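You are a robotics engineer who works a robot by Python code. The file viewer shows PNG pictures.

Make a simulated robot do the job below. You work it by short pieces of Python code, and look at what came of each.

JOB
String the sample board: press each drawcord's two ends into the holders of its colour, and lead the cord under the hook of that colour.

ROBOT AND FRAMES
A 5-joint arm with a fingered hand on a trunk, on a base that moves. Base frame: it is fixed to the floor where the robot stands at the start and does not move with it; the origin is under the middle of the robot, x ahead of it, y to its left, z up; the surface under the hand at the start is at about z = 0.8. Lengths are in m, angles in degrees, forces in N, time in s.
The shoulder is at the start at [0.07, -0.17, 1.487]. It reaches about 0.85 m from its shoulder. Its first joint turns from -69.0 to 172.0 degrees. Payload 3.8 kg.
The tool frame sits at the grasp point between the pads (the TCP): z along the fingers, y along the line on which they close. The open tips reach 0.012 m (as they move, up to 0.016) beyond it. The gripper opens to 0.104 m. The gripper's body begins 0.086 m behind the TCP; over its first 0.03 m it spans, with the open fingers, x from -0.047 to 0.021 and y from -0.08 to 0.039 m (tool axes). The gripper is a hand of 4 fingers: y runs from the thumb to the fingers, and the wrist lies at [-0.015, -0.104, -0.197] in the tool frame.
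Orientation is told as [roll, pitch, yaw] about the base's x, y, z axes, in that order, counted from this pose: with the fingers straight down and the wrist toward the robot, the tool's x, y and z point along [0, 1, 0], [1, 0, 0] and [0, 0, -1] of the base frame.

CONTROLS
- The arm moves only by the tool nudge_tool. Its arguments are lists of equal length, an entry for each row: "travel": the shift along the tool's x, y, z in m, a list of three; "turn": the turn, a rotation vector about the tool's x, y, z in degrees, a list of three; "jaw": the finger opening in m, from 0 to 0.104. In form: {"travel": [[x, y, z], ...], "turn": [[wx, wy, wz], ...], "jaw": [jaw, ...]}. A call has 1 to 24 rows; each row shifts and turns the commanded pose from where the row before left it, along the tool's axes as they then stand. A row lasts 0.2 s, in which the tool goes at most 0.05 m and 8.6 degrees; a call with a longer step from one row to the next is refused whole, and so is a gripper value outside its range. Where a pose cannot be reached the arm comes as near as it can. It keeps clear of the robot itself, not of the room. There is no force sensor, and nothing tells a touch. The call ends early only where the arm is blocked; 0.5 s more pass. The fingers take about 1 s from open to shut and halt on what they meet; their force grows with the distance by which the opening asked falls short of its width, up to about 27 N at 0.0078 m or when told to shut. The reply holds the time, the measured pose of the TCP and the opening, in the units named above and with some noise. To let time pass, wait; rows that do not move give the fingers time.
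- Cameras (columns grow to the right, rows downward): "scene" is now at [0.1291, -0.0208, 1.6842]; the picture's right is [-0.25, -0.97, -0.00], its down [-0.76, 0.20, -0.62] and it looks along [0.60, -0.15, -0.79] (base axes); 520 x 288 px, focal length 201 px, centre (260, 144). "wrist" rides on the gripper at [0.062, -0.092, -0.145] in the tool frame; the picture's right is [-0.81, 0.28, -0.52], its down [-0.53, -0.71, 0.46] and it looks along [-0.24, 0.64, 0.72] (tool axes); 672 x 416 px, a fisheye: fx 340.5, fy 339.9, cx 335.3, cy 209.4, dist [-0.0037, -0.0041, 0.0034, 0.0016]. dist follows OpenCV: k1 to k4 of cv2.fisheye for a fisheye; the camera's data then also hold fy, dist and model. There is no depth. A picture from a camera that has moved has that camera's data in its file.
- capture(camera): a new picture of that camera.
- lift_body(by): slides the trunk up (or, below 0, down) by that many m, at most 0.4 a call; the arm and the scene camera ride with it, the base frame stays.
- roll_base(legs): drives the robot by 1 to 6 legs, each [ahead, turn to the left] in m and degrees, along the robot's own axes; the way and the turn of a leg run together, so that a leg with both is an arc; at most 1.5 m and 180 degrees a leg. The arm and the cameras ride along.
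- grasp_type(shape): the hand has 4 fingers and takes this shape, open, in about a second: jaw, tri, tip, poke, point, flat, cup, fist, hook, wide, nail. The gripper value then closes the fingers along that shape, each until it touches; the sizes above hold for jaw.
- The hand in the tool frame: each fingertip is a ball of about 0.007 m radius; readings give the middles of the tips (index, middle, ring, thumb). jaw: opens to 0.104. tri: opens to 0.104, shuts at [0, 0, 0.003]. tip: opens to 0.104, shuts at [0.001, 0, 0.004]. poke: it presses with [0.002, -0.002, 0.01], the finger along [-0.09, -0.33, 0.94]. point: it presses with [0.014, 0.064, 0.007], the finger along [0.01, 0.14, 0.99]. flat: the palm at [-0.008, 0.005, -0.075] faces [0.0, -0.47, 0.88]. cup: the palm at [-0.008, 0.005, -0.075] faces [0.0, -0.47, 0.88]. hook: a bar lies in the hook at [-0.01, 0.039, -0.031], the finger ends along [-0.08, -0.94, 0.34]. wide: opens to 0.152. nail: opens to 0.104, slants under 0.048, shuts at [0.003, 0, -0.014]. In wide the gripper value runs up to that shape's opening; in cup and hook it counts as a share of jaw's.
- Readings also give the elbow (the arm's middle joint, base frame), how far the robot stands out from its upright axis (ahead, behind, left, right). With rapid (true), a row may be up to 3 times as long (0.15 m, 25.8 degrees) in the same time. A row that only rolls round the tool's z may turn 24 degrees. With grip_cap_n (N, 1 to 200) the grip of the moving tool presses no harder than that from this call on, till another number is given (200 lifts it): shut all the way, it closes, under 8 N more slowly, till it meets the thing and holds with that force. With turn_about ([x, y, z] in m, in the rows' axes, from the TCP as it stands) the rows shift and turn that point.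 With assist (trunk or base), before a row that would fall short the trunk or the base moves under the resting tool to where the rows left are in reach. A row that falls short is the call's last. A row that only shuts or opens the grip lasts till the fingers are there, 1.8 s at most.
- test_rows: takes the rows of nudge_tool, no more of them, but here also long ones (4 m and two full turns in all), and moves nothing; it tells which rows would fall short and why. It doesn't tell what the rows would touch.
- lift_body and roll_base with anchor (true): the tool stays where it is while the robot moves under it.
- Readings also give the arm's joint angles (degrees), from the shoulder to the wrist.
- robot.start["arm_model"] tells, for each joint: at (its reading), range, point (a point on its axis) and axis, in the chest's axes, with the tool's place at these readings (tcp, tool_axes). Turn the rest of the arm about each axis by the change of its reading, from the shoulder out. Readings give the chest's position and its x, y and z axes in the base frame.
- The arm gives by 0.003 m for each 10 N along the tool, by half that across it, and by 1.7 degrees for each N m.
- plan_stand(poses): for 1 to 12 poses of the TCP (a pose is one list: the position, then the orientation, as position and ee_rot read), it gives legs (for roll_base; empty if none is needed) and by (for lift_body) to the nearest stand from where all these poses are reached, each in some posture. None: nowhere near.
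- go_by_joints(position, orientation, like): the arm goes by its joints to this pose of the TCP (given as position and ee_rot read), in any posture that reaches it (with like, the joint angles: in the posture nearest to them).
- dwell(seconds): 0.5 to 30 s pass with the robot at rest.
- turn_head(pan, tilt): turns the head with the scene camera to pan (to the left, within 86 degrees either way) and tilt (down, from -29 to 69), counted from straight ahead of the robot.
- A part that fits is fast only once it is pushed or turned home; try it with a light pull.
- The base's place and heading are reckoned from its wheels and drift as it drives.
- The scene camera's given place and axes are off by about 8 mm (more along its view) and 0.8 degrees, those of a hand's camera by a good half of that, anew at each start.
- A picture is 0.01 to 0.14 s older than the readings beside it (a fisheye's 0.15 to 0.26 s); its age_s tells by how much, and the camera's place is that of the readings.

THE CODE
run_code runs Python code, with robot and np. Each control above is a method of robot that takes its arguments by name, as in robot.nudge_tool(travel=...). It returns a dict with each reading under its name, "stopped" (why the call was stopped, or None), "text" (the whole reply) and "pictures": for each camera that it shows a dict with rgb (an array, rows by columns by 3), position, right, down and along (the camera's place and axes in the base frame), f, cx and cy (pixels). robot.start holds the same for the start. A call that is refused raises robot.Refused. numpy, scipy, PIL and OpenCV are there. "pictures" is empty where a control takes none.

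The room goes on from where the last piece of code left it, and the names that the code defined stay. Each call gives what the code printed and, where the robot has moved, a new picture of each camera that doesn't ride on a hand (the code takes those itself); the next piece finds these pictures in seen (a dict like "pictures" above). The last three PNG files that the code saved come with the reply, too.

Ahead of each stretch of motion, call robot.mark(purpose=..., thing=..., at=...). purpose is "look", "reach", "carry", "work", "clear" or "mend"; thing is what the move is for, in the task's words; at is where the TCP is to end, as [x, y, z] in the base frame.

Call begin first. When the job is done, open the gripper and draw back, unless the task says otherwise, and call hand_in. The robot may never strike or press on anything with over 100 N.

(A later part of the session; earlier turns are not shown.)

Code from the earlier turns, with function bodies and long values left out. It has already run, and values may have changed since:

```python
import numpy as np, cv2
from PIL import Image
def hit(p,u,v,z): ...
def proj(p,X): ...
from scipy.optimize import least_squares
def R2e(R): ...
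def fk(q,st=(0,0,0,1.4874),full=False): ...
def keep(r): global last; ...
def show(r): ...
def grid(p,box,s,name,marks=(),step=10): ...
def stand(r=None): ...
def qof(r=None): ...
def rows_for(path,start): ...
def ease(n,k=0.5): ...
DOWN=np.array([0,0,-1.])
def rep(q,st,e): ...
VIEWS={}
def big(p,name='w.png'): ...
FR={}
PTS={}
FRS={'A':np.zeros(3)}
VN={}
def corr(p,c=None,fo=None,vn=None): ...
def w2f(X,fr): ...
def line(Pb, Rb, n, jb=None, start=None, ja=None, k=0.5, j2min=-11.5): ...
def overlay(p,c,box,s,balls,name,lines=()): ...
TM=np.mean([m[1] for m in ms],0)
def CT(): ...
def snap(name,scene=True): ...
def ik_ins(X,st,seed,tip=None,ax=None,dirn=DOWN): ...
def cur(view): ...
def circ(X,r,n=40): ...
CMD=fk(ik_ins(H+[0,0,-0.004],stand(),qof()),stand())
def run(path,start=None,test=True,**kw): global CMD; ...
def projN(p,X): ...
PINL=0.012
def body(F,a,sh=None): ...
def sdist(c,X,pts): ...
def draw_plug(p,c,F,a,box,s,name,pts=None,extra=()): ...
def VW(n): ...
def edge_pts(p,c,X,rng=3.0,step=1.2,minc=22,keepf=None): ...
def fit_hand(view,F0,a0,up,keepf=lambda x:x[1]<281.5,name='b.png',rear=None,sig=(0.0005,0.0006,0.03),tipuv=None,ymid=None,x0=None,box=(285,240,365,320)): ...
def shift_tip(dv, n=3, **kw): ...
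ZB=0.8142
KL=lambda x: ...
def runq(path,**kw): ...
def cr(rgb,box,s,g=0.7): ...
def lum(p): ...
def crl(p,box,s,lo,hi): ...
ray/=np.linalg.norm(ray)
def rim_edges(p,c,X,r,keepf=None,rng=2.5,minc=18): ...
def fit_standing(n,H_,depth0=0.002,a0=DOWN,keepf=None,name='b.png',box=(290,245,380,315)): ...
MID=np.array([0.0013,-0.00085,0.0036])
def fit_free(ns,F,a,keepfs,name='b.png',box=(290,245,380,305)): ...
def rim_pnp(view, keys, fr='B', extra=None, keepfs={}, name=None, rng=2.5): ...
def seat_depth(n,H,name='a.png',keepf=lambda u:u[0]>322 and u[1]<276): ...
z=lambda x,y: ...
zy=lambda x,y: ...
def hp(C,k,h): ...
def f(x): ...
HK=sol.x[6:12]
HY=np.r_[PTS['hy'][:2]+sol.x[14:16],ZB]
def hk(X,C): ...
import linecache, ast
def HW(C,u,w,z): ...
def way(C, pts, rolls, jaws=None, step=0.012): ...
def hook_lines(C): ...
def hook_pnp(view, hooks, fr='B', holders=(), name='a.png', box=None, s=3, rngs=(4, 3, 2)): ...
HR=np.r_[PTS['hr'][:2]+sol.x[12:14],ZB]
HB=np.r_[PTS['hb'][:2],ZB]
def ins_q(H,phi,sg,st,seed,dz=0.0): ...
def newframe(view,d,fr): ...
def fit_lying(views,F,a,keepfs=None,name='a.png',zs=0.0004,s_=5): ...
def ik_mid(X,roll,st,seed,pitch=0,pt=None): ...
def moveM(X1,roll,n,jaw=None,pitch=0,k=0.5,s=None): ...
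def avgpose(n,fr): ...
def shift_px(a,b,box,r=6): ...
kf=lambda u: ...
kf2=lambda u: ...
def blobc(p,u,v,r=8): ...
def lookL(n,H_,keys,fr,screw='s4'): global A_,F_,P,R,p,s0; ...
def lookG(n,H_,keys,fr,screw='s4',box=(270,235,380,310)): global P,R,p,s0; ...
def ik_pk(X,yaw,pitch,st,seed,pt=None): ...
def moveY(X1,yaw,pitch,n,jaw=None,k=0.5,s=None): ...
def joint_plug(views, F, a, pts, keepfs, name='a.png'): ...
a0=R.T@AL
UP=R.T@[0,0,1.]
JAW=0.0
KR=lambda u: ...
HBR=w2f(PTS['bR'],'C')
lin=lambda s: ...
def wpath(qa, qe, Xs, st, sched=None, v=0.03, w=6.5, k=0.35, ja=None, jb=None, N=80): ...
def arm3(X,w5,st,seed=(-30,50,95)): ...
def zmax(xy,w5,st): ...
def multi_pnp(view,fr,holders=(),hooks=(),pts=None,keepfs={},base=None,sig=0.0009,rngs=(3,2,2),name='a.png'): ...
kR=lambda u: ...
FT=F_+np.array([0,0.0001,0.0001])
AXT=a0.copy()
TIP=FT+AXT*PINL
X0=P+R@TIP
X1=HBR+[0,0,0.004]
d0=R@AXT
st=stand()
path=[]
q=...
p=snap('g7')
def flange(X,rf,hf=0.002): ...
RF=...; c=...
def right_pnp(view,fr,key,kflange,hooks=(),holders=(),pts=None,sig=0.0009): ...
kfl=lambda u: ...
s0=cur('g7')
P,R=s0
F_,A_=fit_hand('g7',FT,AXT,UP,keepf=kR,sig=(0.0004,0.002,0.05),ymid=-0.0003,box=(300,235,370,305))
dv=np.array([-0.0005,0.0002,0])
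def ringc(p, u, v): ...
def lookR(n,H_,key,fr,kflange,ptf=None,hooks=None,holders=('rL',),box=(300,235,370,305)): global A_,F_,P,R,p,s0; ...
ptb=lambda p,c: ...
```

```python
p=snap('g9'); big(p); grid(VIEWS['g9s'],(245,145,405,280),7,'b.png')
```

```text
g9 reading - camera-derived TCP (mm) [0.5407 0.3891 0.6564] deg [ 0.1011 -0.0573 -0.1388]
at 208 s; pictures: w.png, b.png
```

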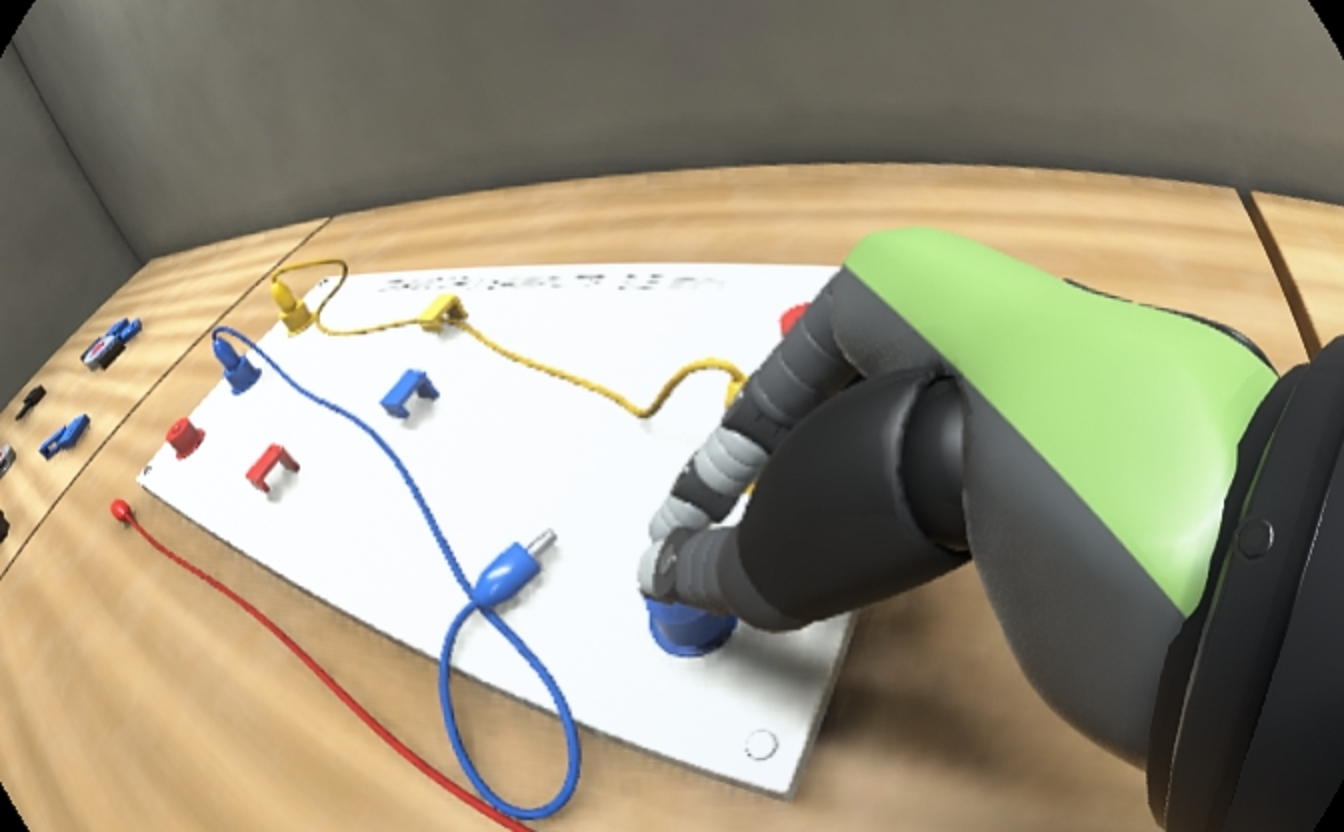

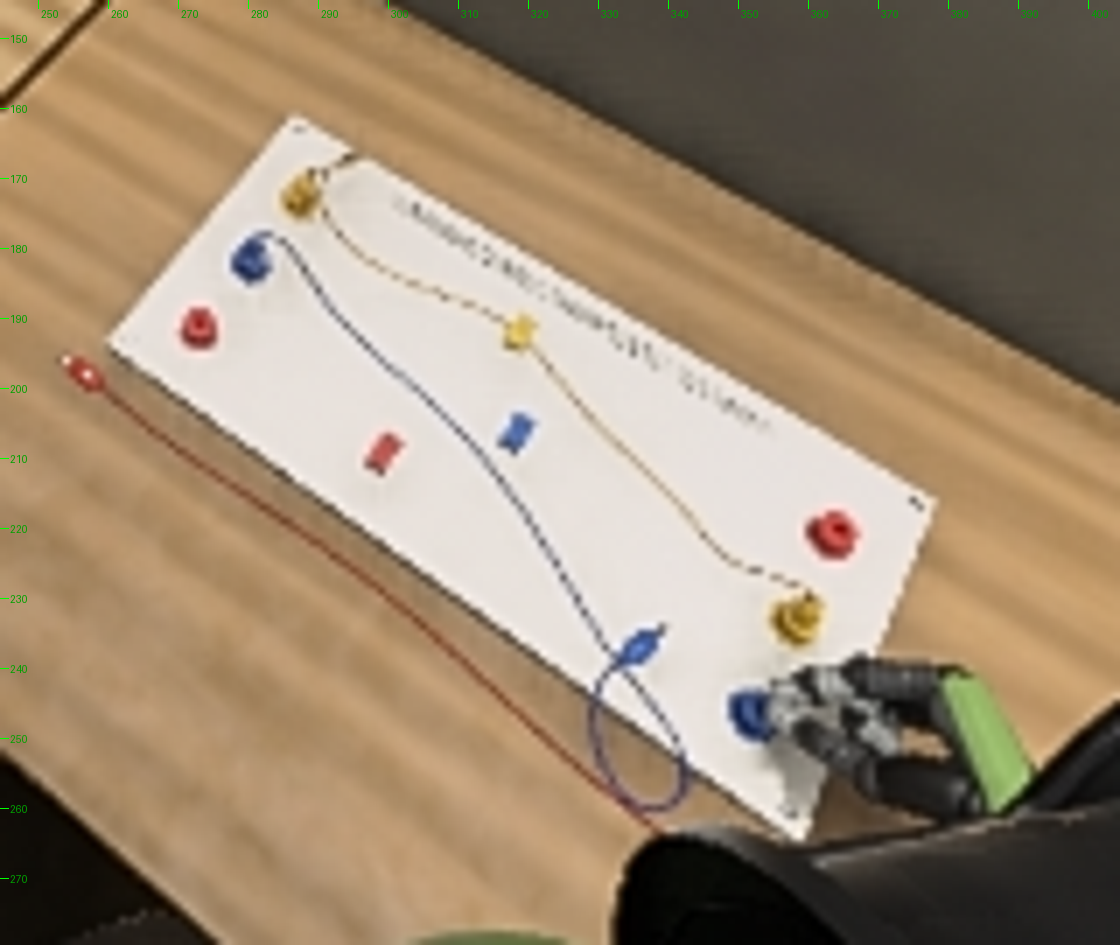

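```python
for n,v in VIEWS.items():
    if v.get('model')=='fisheye' and 'Pr' in v and v['Pr'][1]<-0.4: print(n,v['Pr'].round(4),R2e(v['R']).round(0),v.get('w'),(v['tips'][[0,3]]*1e3).round(1).tolist() if 'tips' in v else None)
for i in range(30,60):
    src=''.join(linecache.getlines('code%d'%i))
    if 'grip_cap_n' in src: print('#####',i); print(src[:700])
```

```text
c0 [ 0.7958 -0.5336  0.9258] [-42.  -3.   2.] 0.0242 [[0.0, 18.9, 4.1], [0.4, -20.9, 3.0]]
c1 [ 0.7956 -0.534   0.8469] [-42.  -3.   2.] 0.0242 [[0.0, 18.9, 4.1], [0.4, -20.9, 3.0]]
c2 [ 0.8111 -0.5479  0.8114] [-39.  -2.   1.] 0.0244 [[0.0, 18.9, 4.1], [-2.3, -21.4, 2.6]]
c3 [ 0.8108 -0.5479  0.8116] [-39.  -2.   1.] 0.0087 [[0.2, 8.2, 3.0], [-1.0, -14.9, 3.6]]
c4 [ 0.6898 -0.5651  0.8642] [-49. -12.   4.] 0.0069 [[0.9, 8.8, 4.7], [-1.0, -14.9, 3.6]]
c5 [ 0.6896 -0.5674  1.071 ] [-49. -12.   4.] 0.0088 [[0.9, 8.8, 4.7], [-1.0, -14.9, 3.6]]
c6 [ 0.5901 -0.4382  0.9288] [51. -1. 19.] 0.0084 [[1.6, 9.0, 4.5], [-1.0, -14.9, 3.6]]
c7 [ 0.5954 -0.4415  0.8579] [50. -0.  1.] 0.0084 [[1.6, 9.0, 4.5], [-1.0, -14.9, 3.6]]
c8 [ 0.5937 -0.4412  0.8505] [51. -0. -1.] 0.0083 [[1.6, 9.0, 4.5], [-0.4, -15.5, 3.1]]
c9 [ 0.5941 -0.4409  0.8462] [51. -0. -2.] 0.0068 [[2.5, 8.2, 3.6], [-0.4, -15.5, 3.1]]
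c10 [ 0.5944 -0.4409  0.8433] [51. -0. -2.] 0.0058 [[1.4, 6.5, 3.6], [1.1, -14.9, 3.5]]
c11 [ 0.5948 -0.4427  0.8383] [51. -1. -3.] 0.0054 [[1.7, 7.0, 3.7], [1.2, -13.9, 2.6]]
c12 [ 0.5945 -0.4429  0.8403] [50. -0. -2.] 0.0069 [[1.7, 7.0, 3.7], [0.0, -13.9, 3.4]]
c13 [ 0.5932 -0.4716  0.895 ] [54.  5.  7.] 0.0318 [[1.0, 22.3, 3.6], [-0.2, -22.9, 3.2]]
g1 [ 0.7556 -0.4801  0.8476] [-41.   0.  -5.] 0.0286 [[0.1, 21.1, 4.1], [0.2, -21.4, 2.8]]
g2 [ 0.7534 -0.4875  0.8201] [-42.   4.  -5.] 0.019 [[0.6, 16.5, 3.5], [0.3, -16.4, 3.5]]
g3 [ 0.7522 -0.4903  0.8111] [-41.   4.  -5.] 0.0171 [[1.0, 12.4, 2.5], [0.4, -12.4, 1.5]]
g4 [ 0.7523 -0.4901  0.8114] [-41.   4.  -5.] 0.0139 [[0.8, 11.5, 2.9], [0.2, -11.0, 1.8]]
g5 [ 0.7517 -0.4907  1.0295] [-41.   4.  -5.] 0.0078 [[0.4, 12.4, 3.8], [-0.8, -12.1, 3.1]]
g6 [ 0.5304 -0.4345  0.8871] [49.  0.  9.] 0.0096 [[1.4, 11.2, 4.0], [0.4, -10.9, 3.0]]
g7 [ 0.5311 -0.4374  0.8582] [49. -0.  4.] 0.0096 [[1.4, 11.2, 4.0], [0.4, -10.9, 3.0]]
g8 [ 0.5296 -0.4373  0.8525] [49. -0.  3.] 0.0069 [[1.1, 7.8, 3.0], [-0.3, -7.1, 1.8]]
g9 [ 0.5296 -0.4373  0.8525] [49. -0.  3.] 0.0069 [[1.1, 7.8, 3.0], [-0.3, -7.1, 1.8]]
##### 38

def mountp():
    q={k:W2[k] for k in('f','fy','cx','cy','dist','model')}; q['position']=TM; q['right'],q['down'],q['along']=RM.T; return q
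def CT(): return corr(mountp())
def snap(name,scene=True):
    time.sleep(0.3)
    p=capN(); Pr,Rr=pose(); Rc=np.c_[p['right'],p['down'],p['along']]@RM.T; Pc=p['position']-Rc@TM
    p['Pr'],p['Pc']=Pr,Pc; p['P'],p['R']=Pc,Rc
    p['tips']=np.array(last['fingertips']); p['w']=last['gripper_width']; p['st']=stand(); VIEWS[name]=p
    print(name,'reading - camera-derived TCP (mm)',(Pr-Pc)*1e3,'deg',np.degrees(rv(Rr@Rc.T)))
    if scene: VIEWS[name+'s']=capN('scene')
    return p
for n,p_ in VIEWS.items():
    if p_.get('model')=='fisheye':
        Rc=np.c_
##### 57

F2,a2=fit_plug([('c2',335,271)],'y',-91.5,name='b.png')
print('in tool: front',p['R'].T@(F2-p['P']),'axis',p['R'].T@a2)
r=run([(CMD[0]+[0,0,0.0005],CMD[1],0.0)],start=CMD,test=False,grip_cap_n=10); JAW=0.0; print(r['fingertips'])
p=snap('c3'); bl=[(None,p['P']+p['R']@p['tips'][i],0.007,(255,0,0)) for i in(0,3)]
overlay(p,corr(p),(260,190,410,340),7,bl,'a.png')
at 208 s; pictures: none, as the robot has not moved
```

```python
box=(305,235,365,315)
rows=[np.hstack([cr(VIEWS[n]['rgb'],box,5,g) for n,g in ns]) for ns in ([('c3',0.6),('c4',0.7),('c6',1.1),('c7',1.1),('c9',1.1)],[('g3',0.6),('g4',0.6),('g5',0.8),('g6',1.2),('g7',1.2)])]
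Image.fromarray(np.vstack(rows)).save('a.png')
for n in ('c4','c6','c7'):
    ph=np.radians(39); a_=np.array([-np.cos(ph),0,np.sin(ph)]); u_=np.array([-np.sin(ph),0,-np.cos(ph)]); t=VIEWS[n]['tips']; m=(t[0]+t[3])/2
    F_,A_=fit_hand(n,m+a_*0.0095-u_*0.001,a_,u_,keepf=lambda u:u[1]<280 and not(u[0]<327 and u[1]<266),sig=(0.002,0.003,0.05),ymid=m[1],name='b.png',box=(300,235,370,305))
    print('   along',((m-F_)@A_*1e3).round(1),'up',((F_+A_*((m-F_)@A_)-m)@u_*1e3).round(1))
```

```text
c4 d(mm) [-1.3  0.3 -0.1] deg [-0.7  3.4] bias 0.03 centre [ 1.6 -2.7  4.1] axis [-0.813  -0.0125  0.5822] tip [-15.8  -3.   16.7] rms 0.3
   along -8.1 up -1.0
c6 d(mm) [-0.3 -0.1 -0.7] deg [-1.   0.4] bias 0.05 centre [ 1.6 -3.   5.2] axis [-0.7816 -0.0172  0.6235] tip [-15.2  -3.4  18.6] rms 0.19
   along -9.2 up -1.7
c7 d(mm) [-0.2 -0.1 -0.7] deg [-1.2  0.3] bias 0.03 centre [ 1.5 -3.   5.2] axis [-0.78   -0.0208  0.6254] tip [-15.2  -3.5  18.7] rms 0.19
   along -9.3 up -1.7
at 208 s; pictures: a.png, b.png
```

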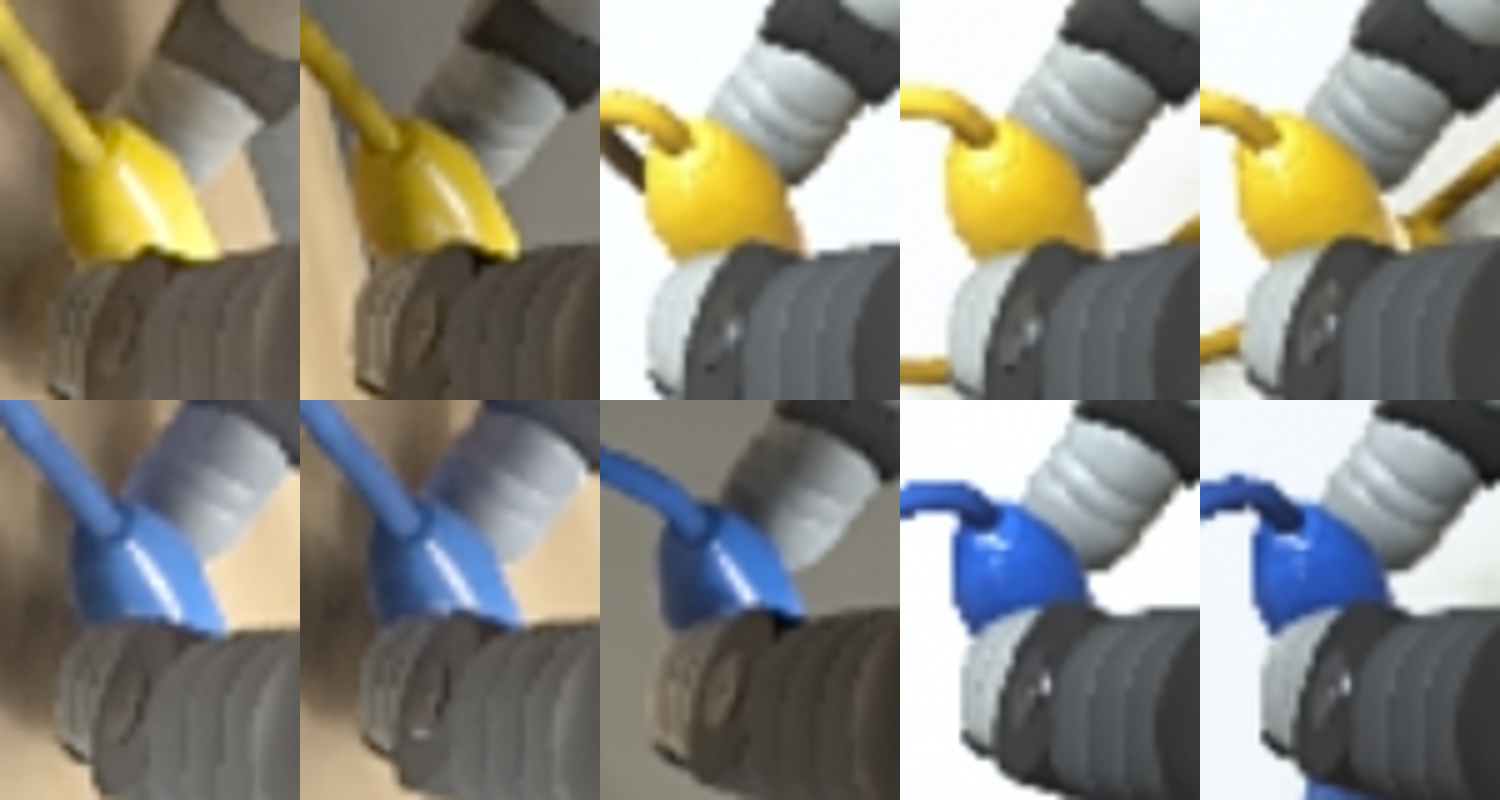

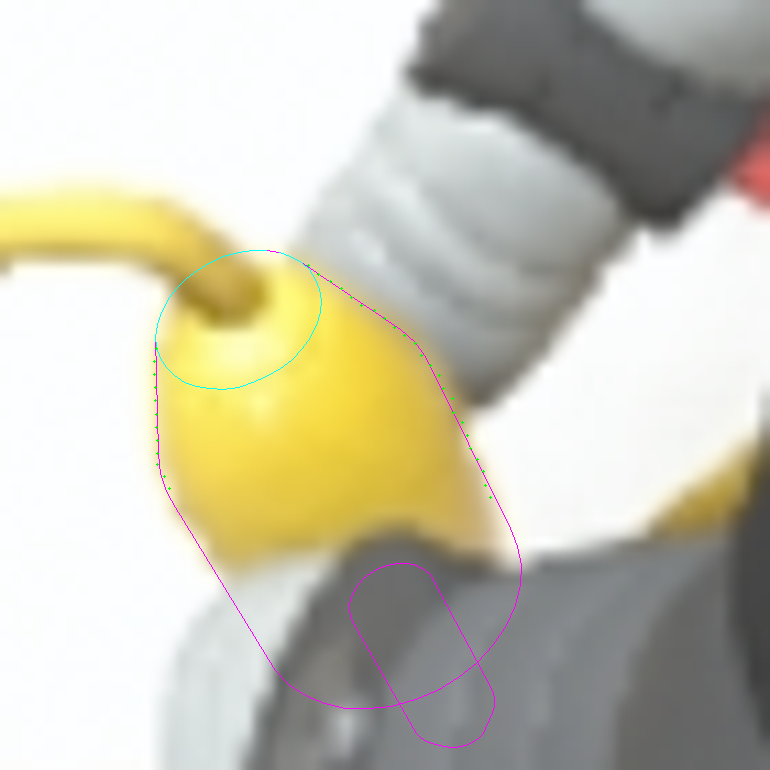

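```python
p=VIEWS['g9']; VN['g9']=VN['g8'].copy(); FR['g9']='C'; c=VW('g9')
ZP=0.821
Fa=hit(c,264.5,277.5,ZP); Fb=hit(c,240,299,ZP); a_=(Fa-Fb)/np.linalg.norm(Fa-Fb); print(Fa,Fb,np.linalg.norm(Fa-Fb))
FL,AL=fit_lying(['g9'],Fa,a_,{'g9':lambda u:u[0]>243},s_=11)
print('cord',[hit(c,*uv,0.816).round(3) for uv in [(228,285),(236,298),(247,307),(265,325)]])
bx,by,hd,h=stand(); G=w2f(FL,'C')-AL*0.0095; yawR=np.degrees(np.arctan2(AL[1],AL[0]))+90
for h_ in (1.30,1.34,1.38,1.42,1.48):
    st=(bx,by,hd,h_); out={}
    for sd in [(-10,20,110,-60,-10),(-30,50,90,-20,40),(-40,40,70,30,90),(0,20,90,-40,0),(-20,30,80,10,0)]:
        try: q=ik_pk(G,yawR,0,st,np.array(sd,float)); out[tuple(np.round(q/3))]=rep(q,st,0)
        except AssertionError: pass
    print(h_,list(out.values()))
```

```text
[ 0.5354 -0.3683  0.821 ] [ 0.5152 -0.3581  0.821 ] 0.022592871942999204
front [ 0.5355 -0.3679  0.821 ] heading -26.3 rms [np.float64(0.21)]
cord [array([ 0.526, -0.337,  0.816]), array([ 0.517, -0.35 ,  0.816]), array([ 0.513, -0.363,  0.816]), array([ 0.504, -0.382,  0.816])]
1.3 ['q[-61  81 102  15  79] e[21  0 64] elbow[ 0.48 -0.62  1.25] wrist z 1.00 ']
1.34 ['q[-51  54 116 -26  33] e[-13   0  64] elbow[ 0.37 -0.66  1.19] wrist z 1.02 ']
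1.38 ['q[-45  40 110 -26  16] e[-18   0  64] elbow[ 0.31 -0.64  1.18] wrist z 1.02 ']
1.42 ['q[-40  32 101 -21   6] e[-21   0  64] elbow[ 0.28 -0.61  1.18] wrist z 1.01 ']
1.48 ['q[-33  25  85 -12  -3] e[-22   0  64] elbow[ 0.27 -0.57  1.2 ] wrist z 1.01 ']
at 208 s; pictures: a.png
```

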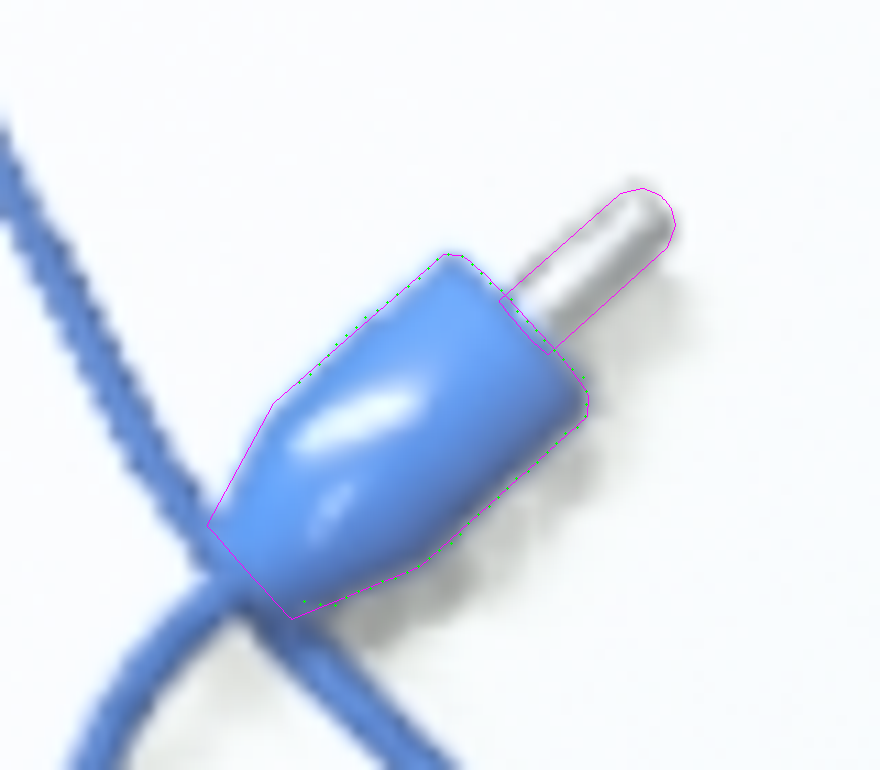

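```python
def insR(H,phi,st,sg=-1,dz=-0.012,pt=None,seeds=None):
    a=np.array([sg*np.cos(np.radians(phi)),0,np.sin(np.radians(phi))]); pt=MID if pt is None else pt; out={}
    for sd in seeds or [(-40,40,60,40,98),(-55,60,70,60,110),(-20,30,40,60,120),(-10,20,110,-60,-40),(0,0,96,-46,-66),(-30,50,100,-60,0),(-50,70,100,-40,-30)]:
        try: q=ik_ins(H+[0,0,dz],st,np.array(sd,float),tip=pt+a*0.0215,ax=a); out[tuple(np.round(q/4))]=q
        except AssertionError: pass
    return list(out.values())
for phi in (22,28,34):
  for h_ in (1.36,1.40,1.44,1.48):
    st=(bx,by,hd,h_); print(phi,h_,[rep(q,st,0) for q in insR(HBR,phi,st)])
```

```text
22 1.36 ['q[-39  41  56  61 109] e[68  0 14] elbow[ 0.33 -0.62  1.14] wrist z 0.90 ']
22 1.4 ['q[-33  35  46  62 107] e[68  0  7] elbow[ 0.32 -0.59  1.15] wrist z 0.90 ']
22 1.44 ['q[-23  29  29  67 104] e[68  0 -1] elbow[ 0.32 -0.54  1.15] wrist z 0.90 ']
22 1.48 []
28 1.36 ['q[-43  45  63  54 106] e[62  0 17] elbow[ 0.34 -0.64  1.16] wrist z 0.92 ']
28 1.4 ['q[-37  38  55  54 104] e[62  0  9] elbow[ 0.32 -0.61  1.17] wrist z 0.92 ']
28 1.44 ['q[-29  31  42  57 102] e[62  0  2] elbow[ 0.31 -0.57  1.17] wrist z 0.92 ']
28 1.48 ['q[-15  25  15  67  99] e[62  0 -6] elbow[ 0.33 -0.51  1.18] wrist z 0.92 ']
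34 1.36 ['q[-46  48  68  48 103] e[56  0 21] elbow[ 0.35 -0.65  1.18] wrist z 0.94 ']
34 1.4 ['q[-41  40  62  46 101] e[56  0 12] elbow[ 0.32 -0.63  1.18] wrist z 0.94 ']
34 1.44 ['q[-34  34  52  47  99] e[56  0  5] elbow[ 0.31 -0.59  1.19] wrist z 0.94 ']
34 1.48 ['q[-25  28  35  53  96] e[56  0 -2] elbow[ 0.31 -0.55  1.2 ] wrist z 0.94 ']
at 208 s; pictures: none, as the robot has not moved
```

```python
robot.mark(purpose='mend',thing='blue drawcord, right end (slipped out)',at=(G+[0,0,0.004]).round(3).tolist())
st=stand(); st2=(bx,by,hd,1.41); qa=qof()
qe=ik_pk(G+[-0.010,0.005,0.04],yawR,0,st2,np.array([-40,32,101,-21,6.])); print(rep(qe,st2,0),'|',rep(qe,st,0))
path,qs=wpath(qa,qe,[(0.527,-0.435,0.885),(0.52,-0.405,0.925)],st,sched=[(36,90),(10,55)],ja=0.0,jb=0.03)
for x,q in zip(path,qs): print(x[0].round(3),q.round(),R2e(x[1]).round(0),'cam',(x[0]+x[1]@TM).round(2))
print(robot.test_rows(**rows_for(path[:24],fk(qa,st)))['text'])
```

```text
q[-46  41 113 -27  18] e[-17   0  64] elbow[ 0.31 -0.64  1.21] wrist z 1.06  | q[-46  41 113 -27  18] e[-17   0  64] elbow[ 0.31 -0.64  1.28] wrist z 1.13 
rows 15 worst mm 0.0 q min [-53.  32.  52. -27.  18.] max [-33.  53. 113.  40.  94.]
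[ 0.529 -0.438  0.868] [-37.  35.  57.  39.  93.] [48. -1.  7.] cam [ 0.44 -0.52  1.01]
[ 0.527 -0.436  0.882] [-40.  37.  63.  37.  91.] [46. -3. 12.] cam [ 0.44 -0.51  1.02]
[ 0.526 -0.432  0.892] [-42.  40.  68.  34.  87.] [42. -4. 16.] cam [ 0.44 -0.51  1.03]
[ 0.525 -0.429  0.899] [-45.  42.  72.  31.  83.] [38. -6. 21.] cam [ 0.44 -0.51  1.04]
[ 0.524 -0.425  0.905] [-46.  44.  77.  27.  78.] [34. -7. 26.] cam [ 0.44 -0.5   1.05]
[ 0.523 -0.421  0.91 ] [-48.  46.  81.  24.  73.] [29. -9. 31.] cam [ 0.43 -0.49  1.05]
[ 0.522 -0.417  0.915] [-50.  48.  85.  20.  68.] [23. -9. 37.] cam [ 0.43 -0.49  1.06]
[ 0.521 -0.412  0.919] [-51.  50.  89.  16.  63.] [ 18. -10.  43.] cam [ 0.43 -0.48  1.06]
[ 0.52  -0.407  0.924] [-52.  51.  93.  12.  57.] [13. -9. 48.] cam [ 0.42 -0.48  1.06]
[ 0.519 -0.401  0.927] [-53.  52.  97.   7.  51.] [ 7. -9. 54.] cam [ 0.42 -0.47  1.06]
[ 0.519 -0.394  0.93 ] [-53.  53. 100.   1.  45.] [ 2. -8. 58.] cam [ 0.41 -0.46  1.06]
[ 0.518 -0.386  0.933] [-53.  52. 104.  -5.  39.] [-4. -6. 62.] cam [ 0.4  -0.45  1.06]
[ 0.517 -0.378  0.934] [-51.  49. 108. -12.  31.] [-9. -4. 64.] cam [ 0.4  -0.43  1.06]
[ 0.517 -0.368  0.934] [-49.  45. 111. -20.  24.] [-14.  -2.  64.] cam [ 0.39 -0.41  1.06]
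[ 0.517 -0.36   0.932] [-46.  41. 113. -27.  18.] [-17.  -0.  64.] cam [ 0.38 -0.4   1.05]
every row is in reach
fingertips at the last pose, as now bent (base frame): [[0.519, -0.355, 0.928], [0.51, -0.359, 0.98], [0.52, -0.369, 0.993], [0.515, -0.364, 0.929]]
at 208 s; pictures: scene
```

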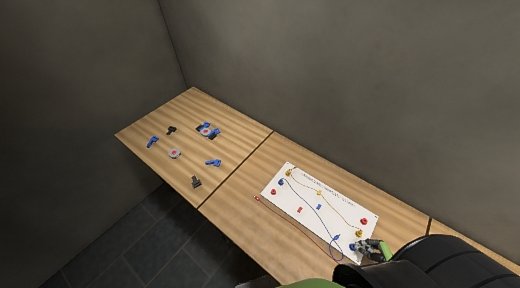

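```python
runq(path); JAW=0.03
r=keep(robot.grasp_type(shape='nail')); show(r); print(r['fingertips'])
r=keep(robot.lift_body(by=1.41-stand()[3])); show(r)
p=snap('h0'); big(p,'a.png')
st=stand(); s0=avgpose_=cur('h0') if False else fk(qof(),st); qa=qof()
q=ik_pk(G+[-0.005,0.0025,0.028],yawR,0,st,qa); Pq,Rq=fk(q,st)
path=line(Pq,Rq,3,0.024,start=s0,k=0.3); path=[(a,b,0.024) for a,b,_ in path]+[(Pq,Rq,0.024)]
run(path,start=s0,test=False); JAW=0.024
p=snap('h1'); big(p); print(last['fingertips'],last['gripper_width'])
```

```text
t 212.1 P [0.5154, -0.3601, 0.9329] e [-17.3, 0.2, 63.2] w 0.0318 q [-45.9, 40.3, 112.4, -27.8, 16.6] base [0.0902, -0.3044, 47.0] h 1.481 stopped None
t 213.0 P [0.5151, -0.3601, 0.9329] e [-17.2, 0.1, 63.2] w 0.0989 q [-45.9, 40.3, 112.3, -27.7, 16.7] base [0.0902, -0.3044, 47.0] h 1.481 stopped None
[[0.0006, 0.0575, 0.0017], [-0.0097, -0.0032, -0.0472], [-0.0251, -0.007, -0.0549], [0.0008, -0.0586, 0.0019]]
t 214.4 P [0.5164, -0.3592, 0.8609] e [-17.2, 0.2, 63.2] w 0.099 q [-46.1, 40.7, 112.8, -28.0, 17.2] base [0.0903, -0.3044, 47.0] h 1.4092 stopped None
h0 reading - camera-derived TCP (mm) [ 0.5017 -1.3032 -0.9724] deg [ 0.1904 -0.01   -0.1728]
t 215.7 P [0.5223, -0.3595, 0.8516] e [-18.2, 0.0, 63.5] w 0.0364 q [-44.7, 39.2, 109.9, -25.9, 14.8] base [0.0902, -0.3044, 47.0] h 1.4092 stopped None
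h1 reading - camera-derived TCP (mm) [-0.3142  1.3188 -0.4679] deg [-0.07    0.1599 -0.1657]
[[0.002, 0.0213, -0.0142], [-0.0097, -0.0032, -0.0472], [-0.0251, -0.007, -0.0549], [0.0019, -0.024, -0.0152]] 0.0364
at 216 s; pictures: scene, a.png, w.png
```

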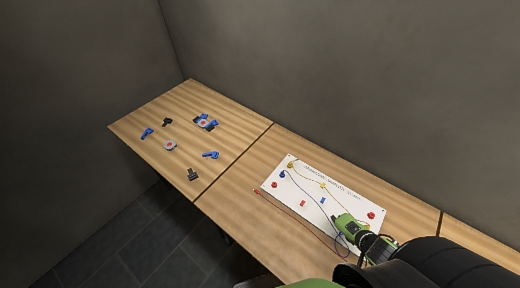

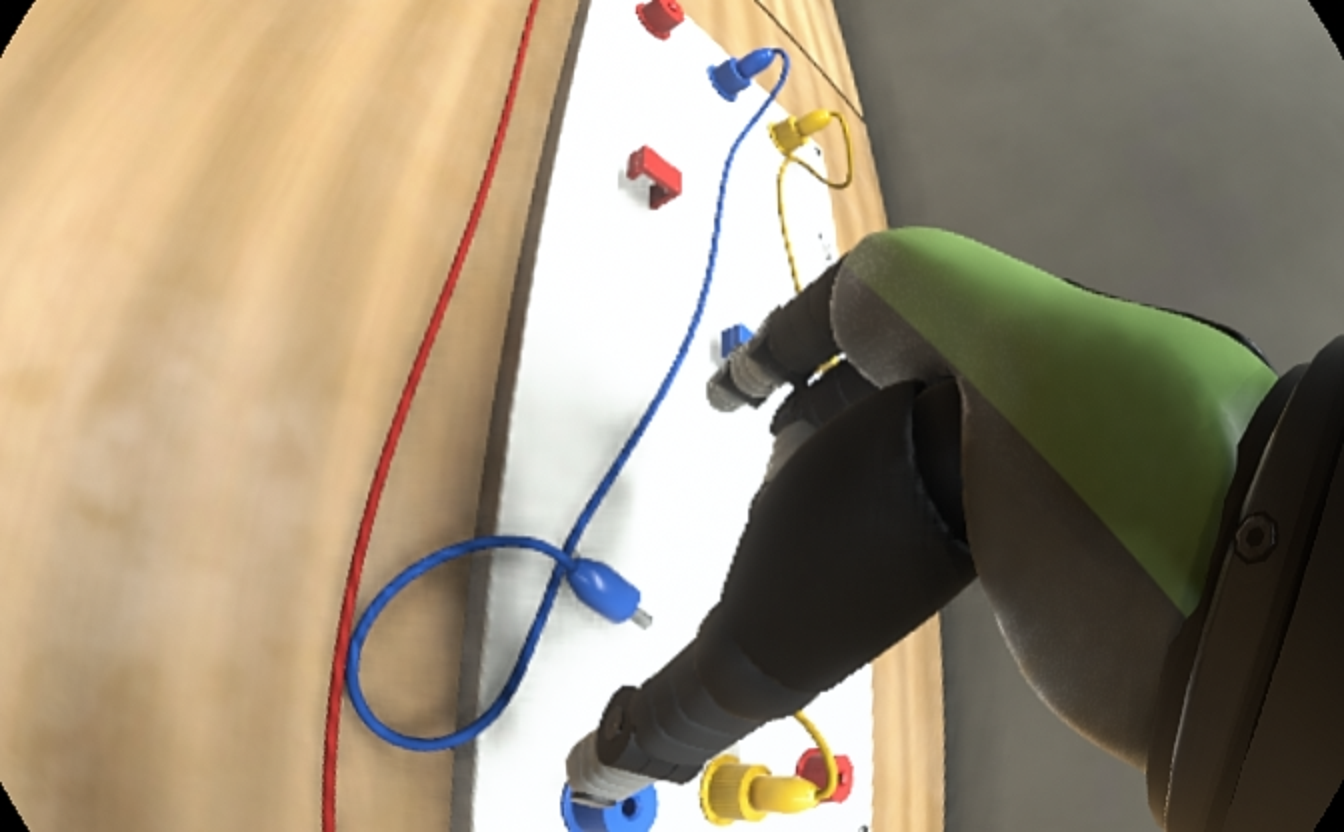

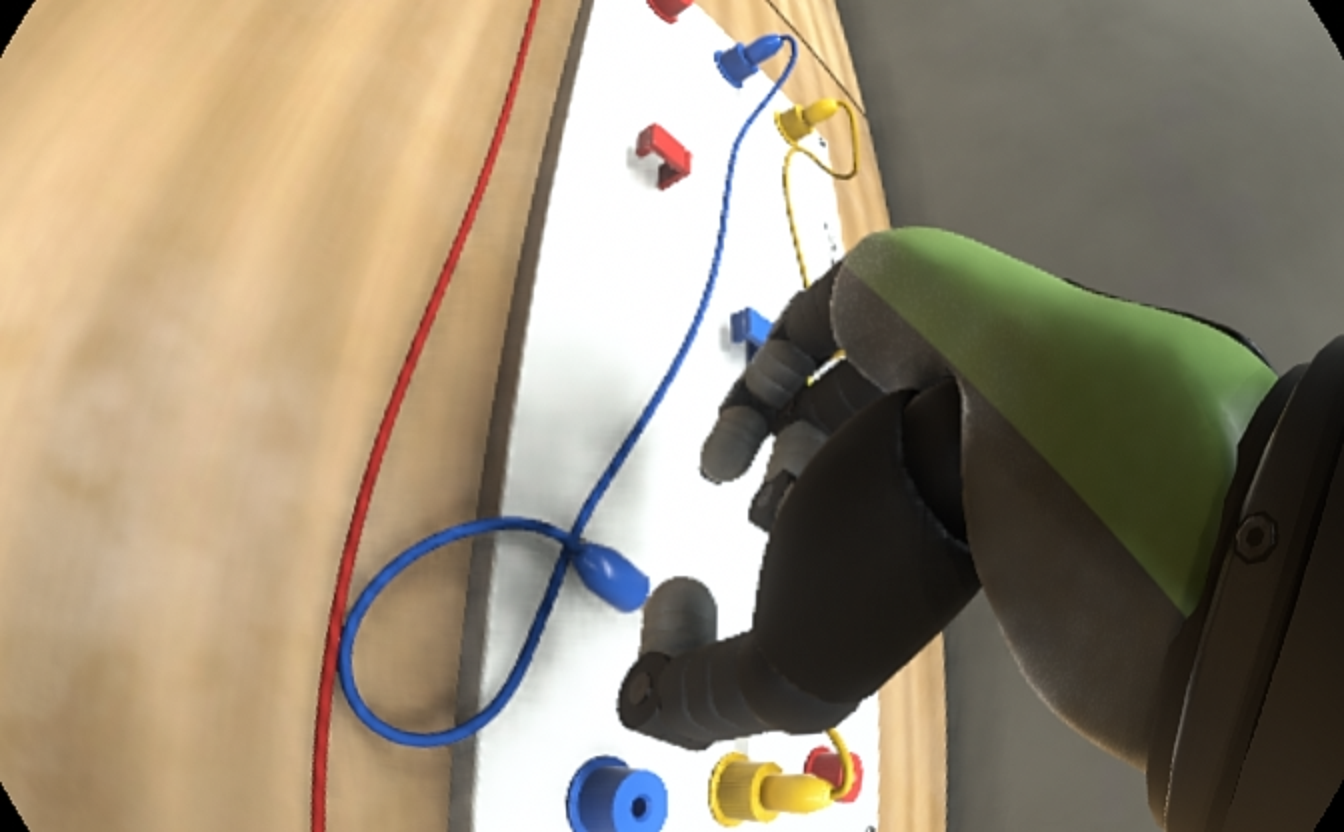

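```python
ct=CT(); p=VIEWS['h1']; t=p['tips']
def on_x(uv,x):
    d=ray(ct,*uv); o=ct['position']; return o+d*(x-o[0])/d[0]
print('thumb tip px',proj(ct,t[3]),'index tip px',proj(ct,t[0]))
for nm,uv in [('thumb IP joint',(322,345)),('thumb end',(341,288.5)),('index end',(358,241)),('index DIP',(378,200))]: print(nm,[(on_x(uv,x)*1e3).round(1) for x in (0.002,0.008)])
overlay(p,ct,(295,160,425,385),5,[(ct,t[i],0.007,(255,0,0)) for i in (0,3)],'a.png')
overlay(VIEWS['g7'],ct,(295,205,405,335),6,[(ct,VIEWS['g7']['tips'][i],0.007,(255,0,0)) for i in (0,3)],'b.png')
grid(VIEWS['h1s'],(320,200,400,270),12,'s.png')
```

```text
thumb tip px [339.2445 304.875 ] index tip px [361.6863 228.5262]
thumb IP joint [array([  2. , -43.2, -11.4]), array([  8. , -47.6, -24.1])]
thumb end [array([  2. , -14.4, -12. ]), array([  8. , -21.7, -24.6])]
index end [array([  2. ,  12.9, -14.3]), array([  8. ,   3. , -26.7])]
index DIP [array([  2. ,  36.4, -23.2]), array([  8. ,  24.1, -34.7])]
at 216 s; pictures: a.png, b.png, s.png
```

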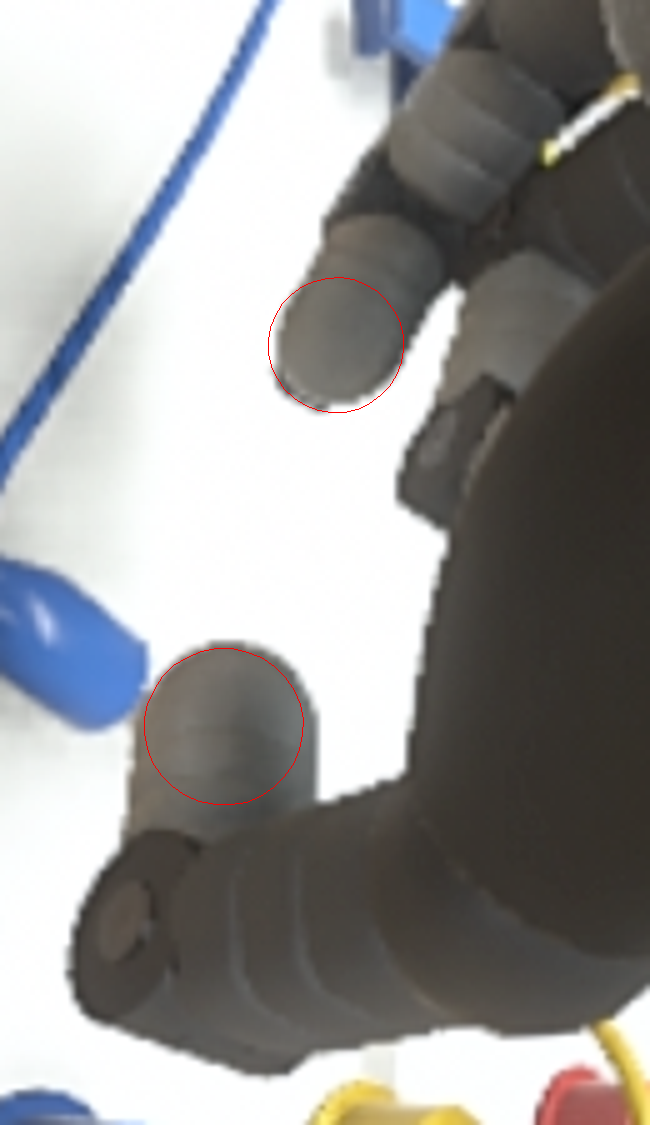

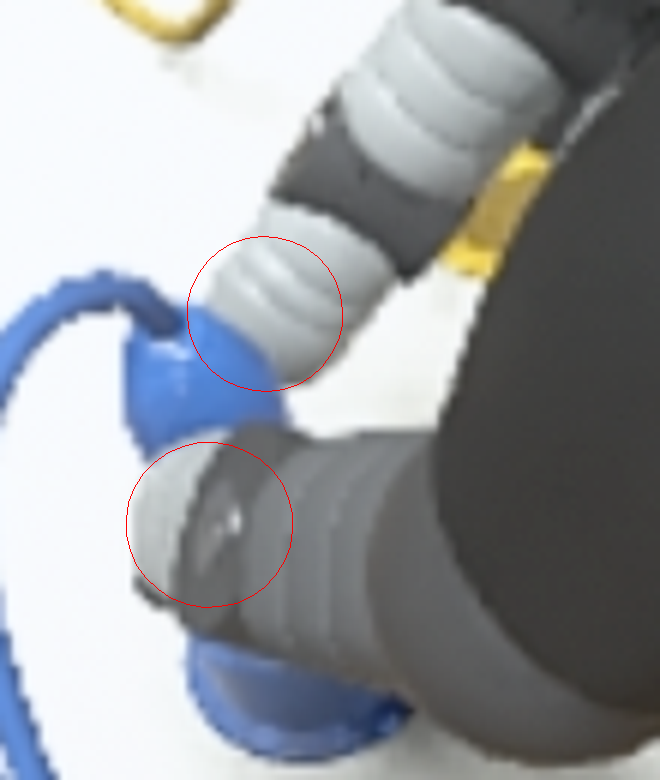

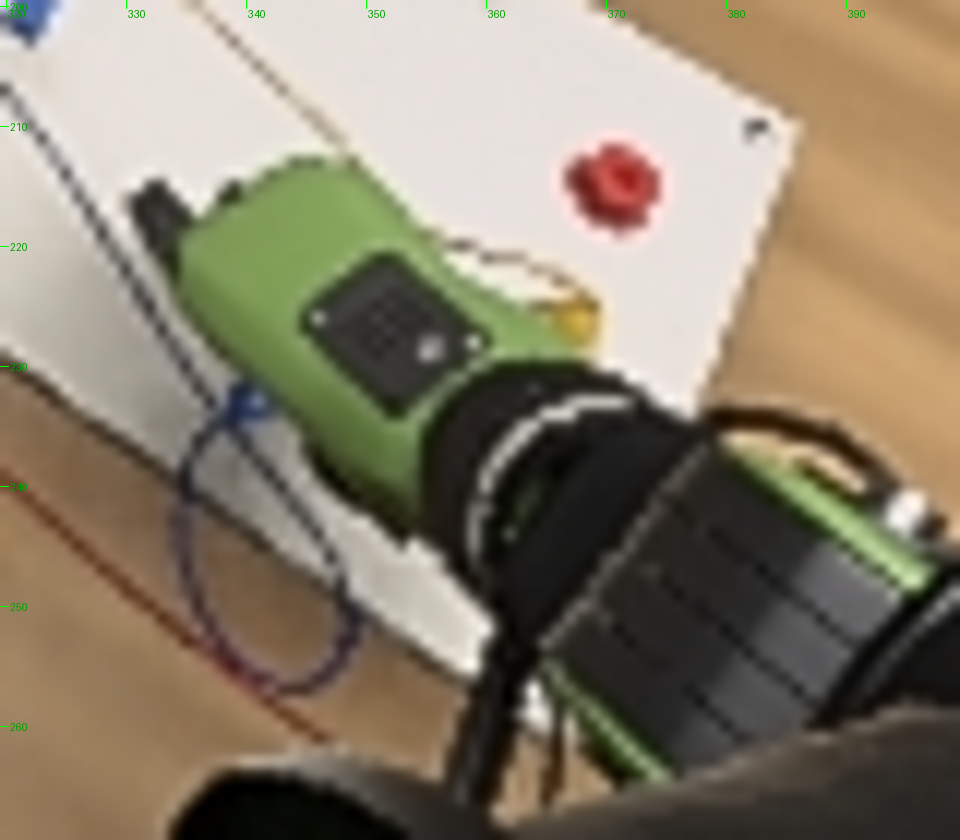

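```python
s0=avgpose('h1','C'); VN['h0']=np.zeros(6); FR['h0']='C'
for n in ('h0','h1'): multi_pnp(n,'C',['bR'] if n=='h1' else [],[HR,HB] if n=='h0' else [HR],None,{},name=None)
KF3={'g9':lambda u:u[0]>243,'h0':lambda u:u[0]>290,'h1':lambda u:u[0]>293 and not(u[0]>318 and u[1]>293)}
FL,AL=joint_plug(['g9','h0','h1'],FL,AL,{},KF3)
s0=cur('h1'); P,R=s0; M2=np.array([0.0022,-0.0008,-0.0146]); G=w2f(FL,'C')-AL*0.0098; yawR=np.degrees(np.arctan2(AL[1],AL[0]))+90
print('G-M2',(G-P-R@M2)*1e3,yawR)
run(moveY(G+[0,0,0.006],yawR,0,5,jaw=0.02),start=s0); JAW=0.02
p=snap('h2'); s0=avgpose('h2','C'); big(p); print(last['fingertips'][0],last['fingertips'][3])
```

```text
h0 [('h', 56, np.float64(0.42)), ('h', 29, np.float64(0.7))] moved [0.1 0.3 0.1] [-0.   -0.02  0.02]
h1 [('bR', 59, np.float64(0.32)), ('h', 56, np.float64(0.32))] moved [-0.3  0.5 -1. ] [ 0.01  0.02 -0.01]
front [ 0.5356 -0.3677  0.821 ] -25.8 [(np.float64(0.22), array([0. , 0. , 0.1])), (np.float64(0.18), array([ 0. , -0.3, -0.1])), (np.float64(0.19), array([-0. ,  0.3, -0.1]))]
G-M2 [ 11.6548  -6.5905 -43.3563] 64.20865760413773
q[-40  33 100 -21   6] e[-21   0  64] elbow[ 0.29 -0.61  1.17] wrist z 1.00 
t 217.3 P [0.5341, -0.3686, 0.8121] e [-21.2, 0.1, 64.3] w 0.0209 q [-40.0, 33.6, 100.3, -20.6, 6.6] base [0.0902, -0.3044, 47.0] h 1.4092 stopped None
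h2 reading - camera-derived TCP (mm) [-0.2118 -1.3738 -2.1096] deg [ 0.0438 -0.0367  0.067 ]
[0.0035, 0.0179, -0.0137] [0.0024, -0.0178, -0.0153]
at 217 s; pictures: scene, a.png, w.png
```

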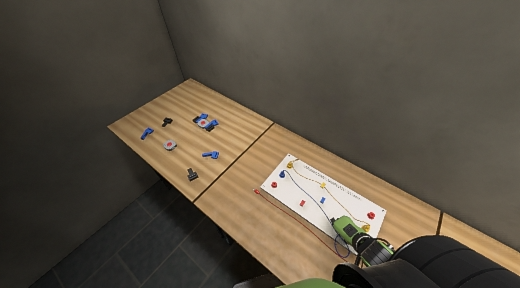

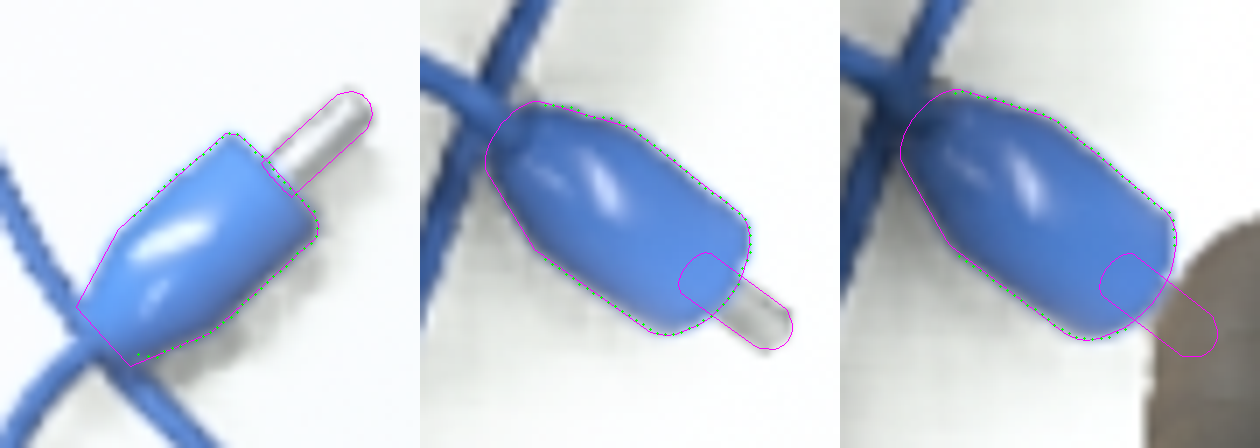

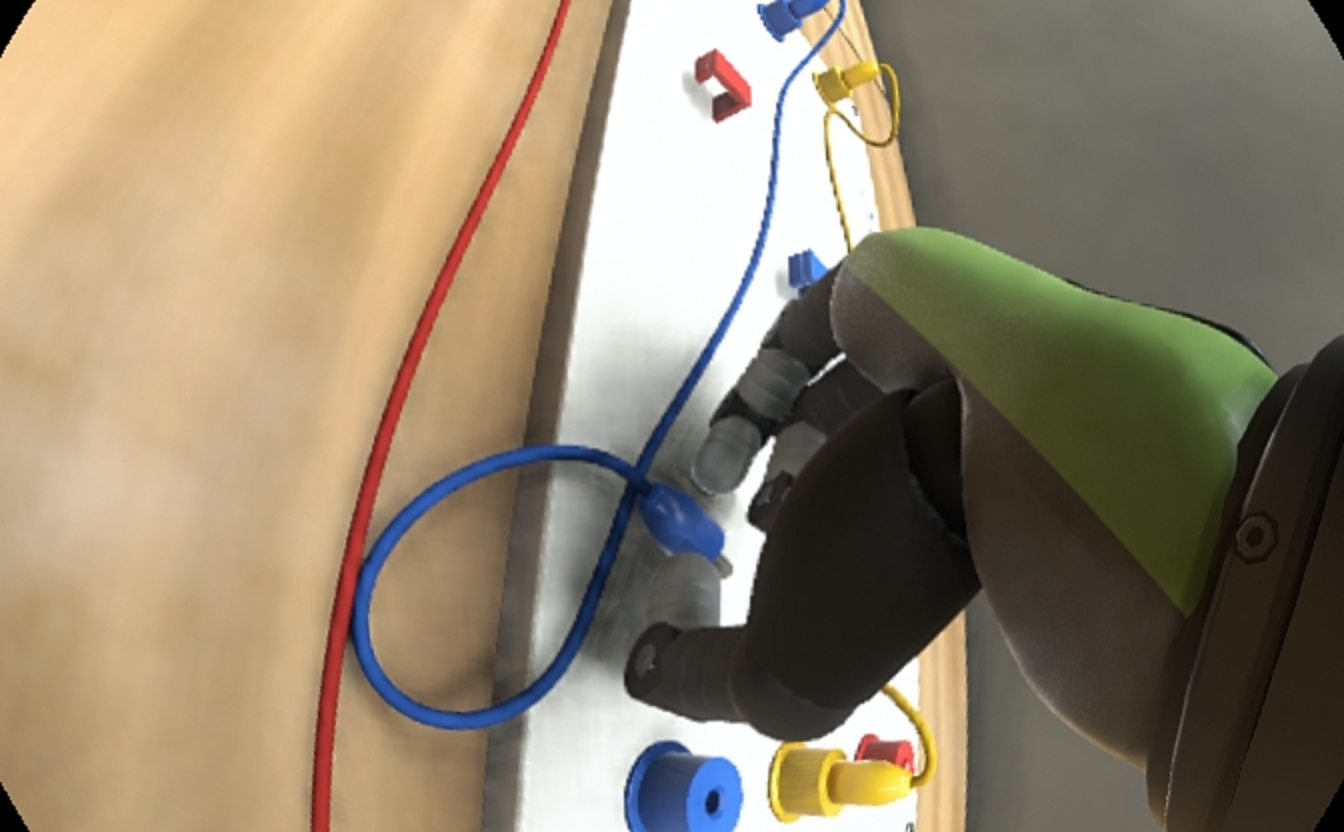

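```python
def view_by_plug(view,F,a,keepf,holders=(),hooks=(),pts=None,sig=0.0009,name='a.png'):
    p=VIEWS[view]; fr=FR[view]; base=VN[view].copy(); x=base.copy()
    shapes=[('P',body(F,a),keepf,0.8)]+[(k,np.array(circ(PTS[k],0.011,60)),None,1.0) for k in holders]+[('h',np.array([hp(C,(a_,b,'top'),HK) for a_ in(-1,1) for b in(-1,1)]),None,2.5) for C in hooks]
    for rg in (4,2.5,2):
        c=corr(p,None,FRS[fr],x); obs=[(k,X,edge_pts(p,c,X,rg,minc=16,keepf=lambda u:3<u[0]<668 and 3<u[1]<412 and (kf_ is None or kf_(u))),w) for k,X,kf_,w in shapes]; obs=[o for o in obs if len(o[2])>4]
        def f(x):
            c=corr(p,None,FRS[fr],x); r=[sdist(c,X,e)/w for k,X,e,w in obs]+[(x-base)[:3]/0.002,(x-base)[3:]/sig]
            if pts: r.append(((projN(c,np.array([PTS[k] for k in pts]))-np.array(list(pts.values())))/0.6).ravel())
            return np.concatenate(r)
        x=least_squares(f,x,x_scale=1e-3,loss='soft_l1',f_scale=0.7).x
    VN[view]=x; c=VW(view); print(view,[(k,len(e),np.std(sdist(c,X,e)).round(2)) for k,X,e,w in obs],'moved',((x-base)[3:]*1e3).round(1),np.degrees((x-base)[:3]).round(2))
    if name: u,v=proj(c,F-a*0.008).astype(int); draw_plug(p,c,F,a,(u-45,v-45,u+45,v+45),10,name,obs[0][2])
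view_by_plug('h2',FL,AL,lambda u:u[1]<272 and u[0]>322,['bR'],[HR],name=None); s0=cur('h2'); P,R=s0
t=np.array(last['fingertips']); M2=np.array([0.0028,-0.0003,-0.0146])
print('G-M2',(G-P-R@M2)*1e3,'tip heights',[round(((P+R@x)[2]-ZB)*1e3,1) for x in t[[0,3]]])
run(moveY(G+[0,0,-0.0003],yawR,0,3,jaw=0.017,k=0.7),start=s0,test=False); JAW=0.017
p=snap('h3'); avgpose('h3','C'); view_by_plug('h3',FL,AL,lambda u:u[1]<266 and u[0]>326,['bR'],[HR]); s0=cur('h3'); P,R=s0; t=np.array(last['fingertips'])
print(t[[0,3]]*1e3,last['chest axes'][2],'G-M2',(G-P-R@M2)*1e3,'tip heights',[round(((P+R@x)[2]-ZB)*1e3,1) for x in t[[0,3]]])
```

```text
h2 [('P', 56, np.float64(0.19)), ('bR', 68, np.float64(0.21)), ('h', 59, np.float64(0.28))] moved [-0.7  0.1  1.2] [0.06 0.   0.  ]
G-M2 [ 1.041  0.19  -6.766] tip heights [np.float64(12.4), np.float64(14.4)]
q[-39  32  99 -20   5] e[-22   0  64] elbow[ 0.29 -0.61  1.17] wrist z 1.00 
t 218.4 P [0.537, -0.3671, 0.8091] e [-21.8, 0.1, 64.3] w 0.0176 q [-39.0, 32.7, 98.8, -19.9, 5.2] base [0.0902, -0.3044, 47.0] h 1.4093 stopped None
h3 reading - camera-derived TCP (mm) [ 1.2659 -0.0575 -0.5062] deg [-0.0647  0.0306 -0.047 ]
h3 [('P', 62, np.float64(0.46)), ('bR', 62, np.float64(0.33)), ('h', 45, np.float64(1.15))] moved [ 1.2 -2.9 -2.5] [ 0.05 -0.17  1.48]
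[[  2.5  15.6 -14.4]
 [  1.9 -16.2 -15.4]] [-0.0002, -0.0002, 1.0] G-M2 [-1.7309 -0.762   1.3595] tip heights [np.float64(5.4), np.float64(6.5)]
at 218 s; pictures: scene, a.png
```

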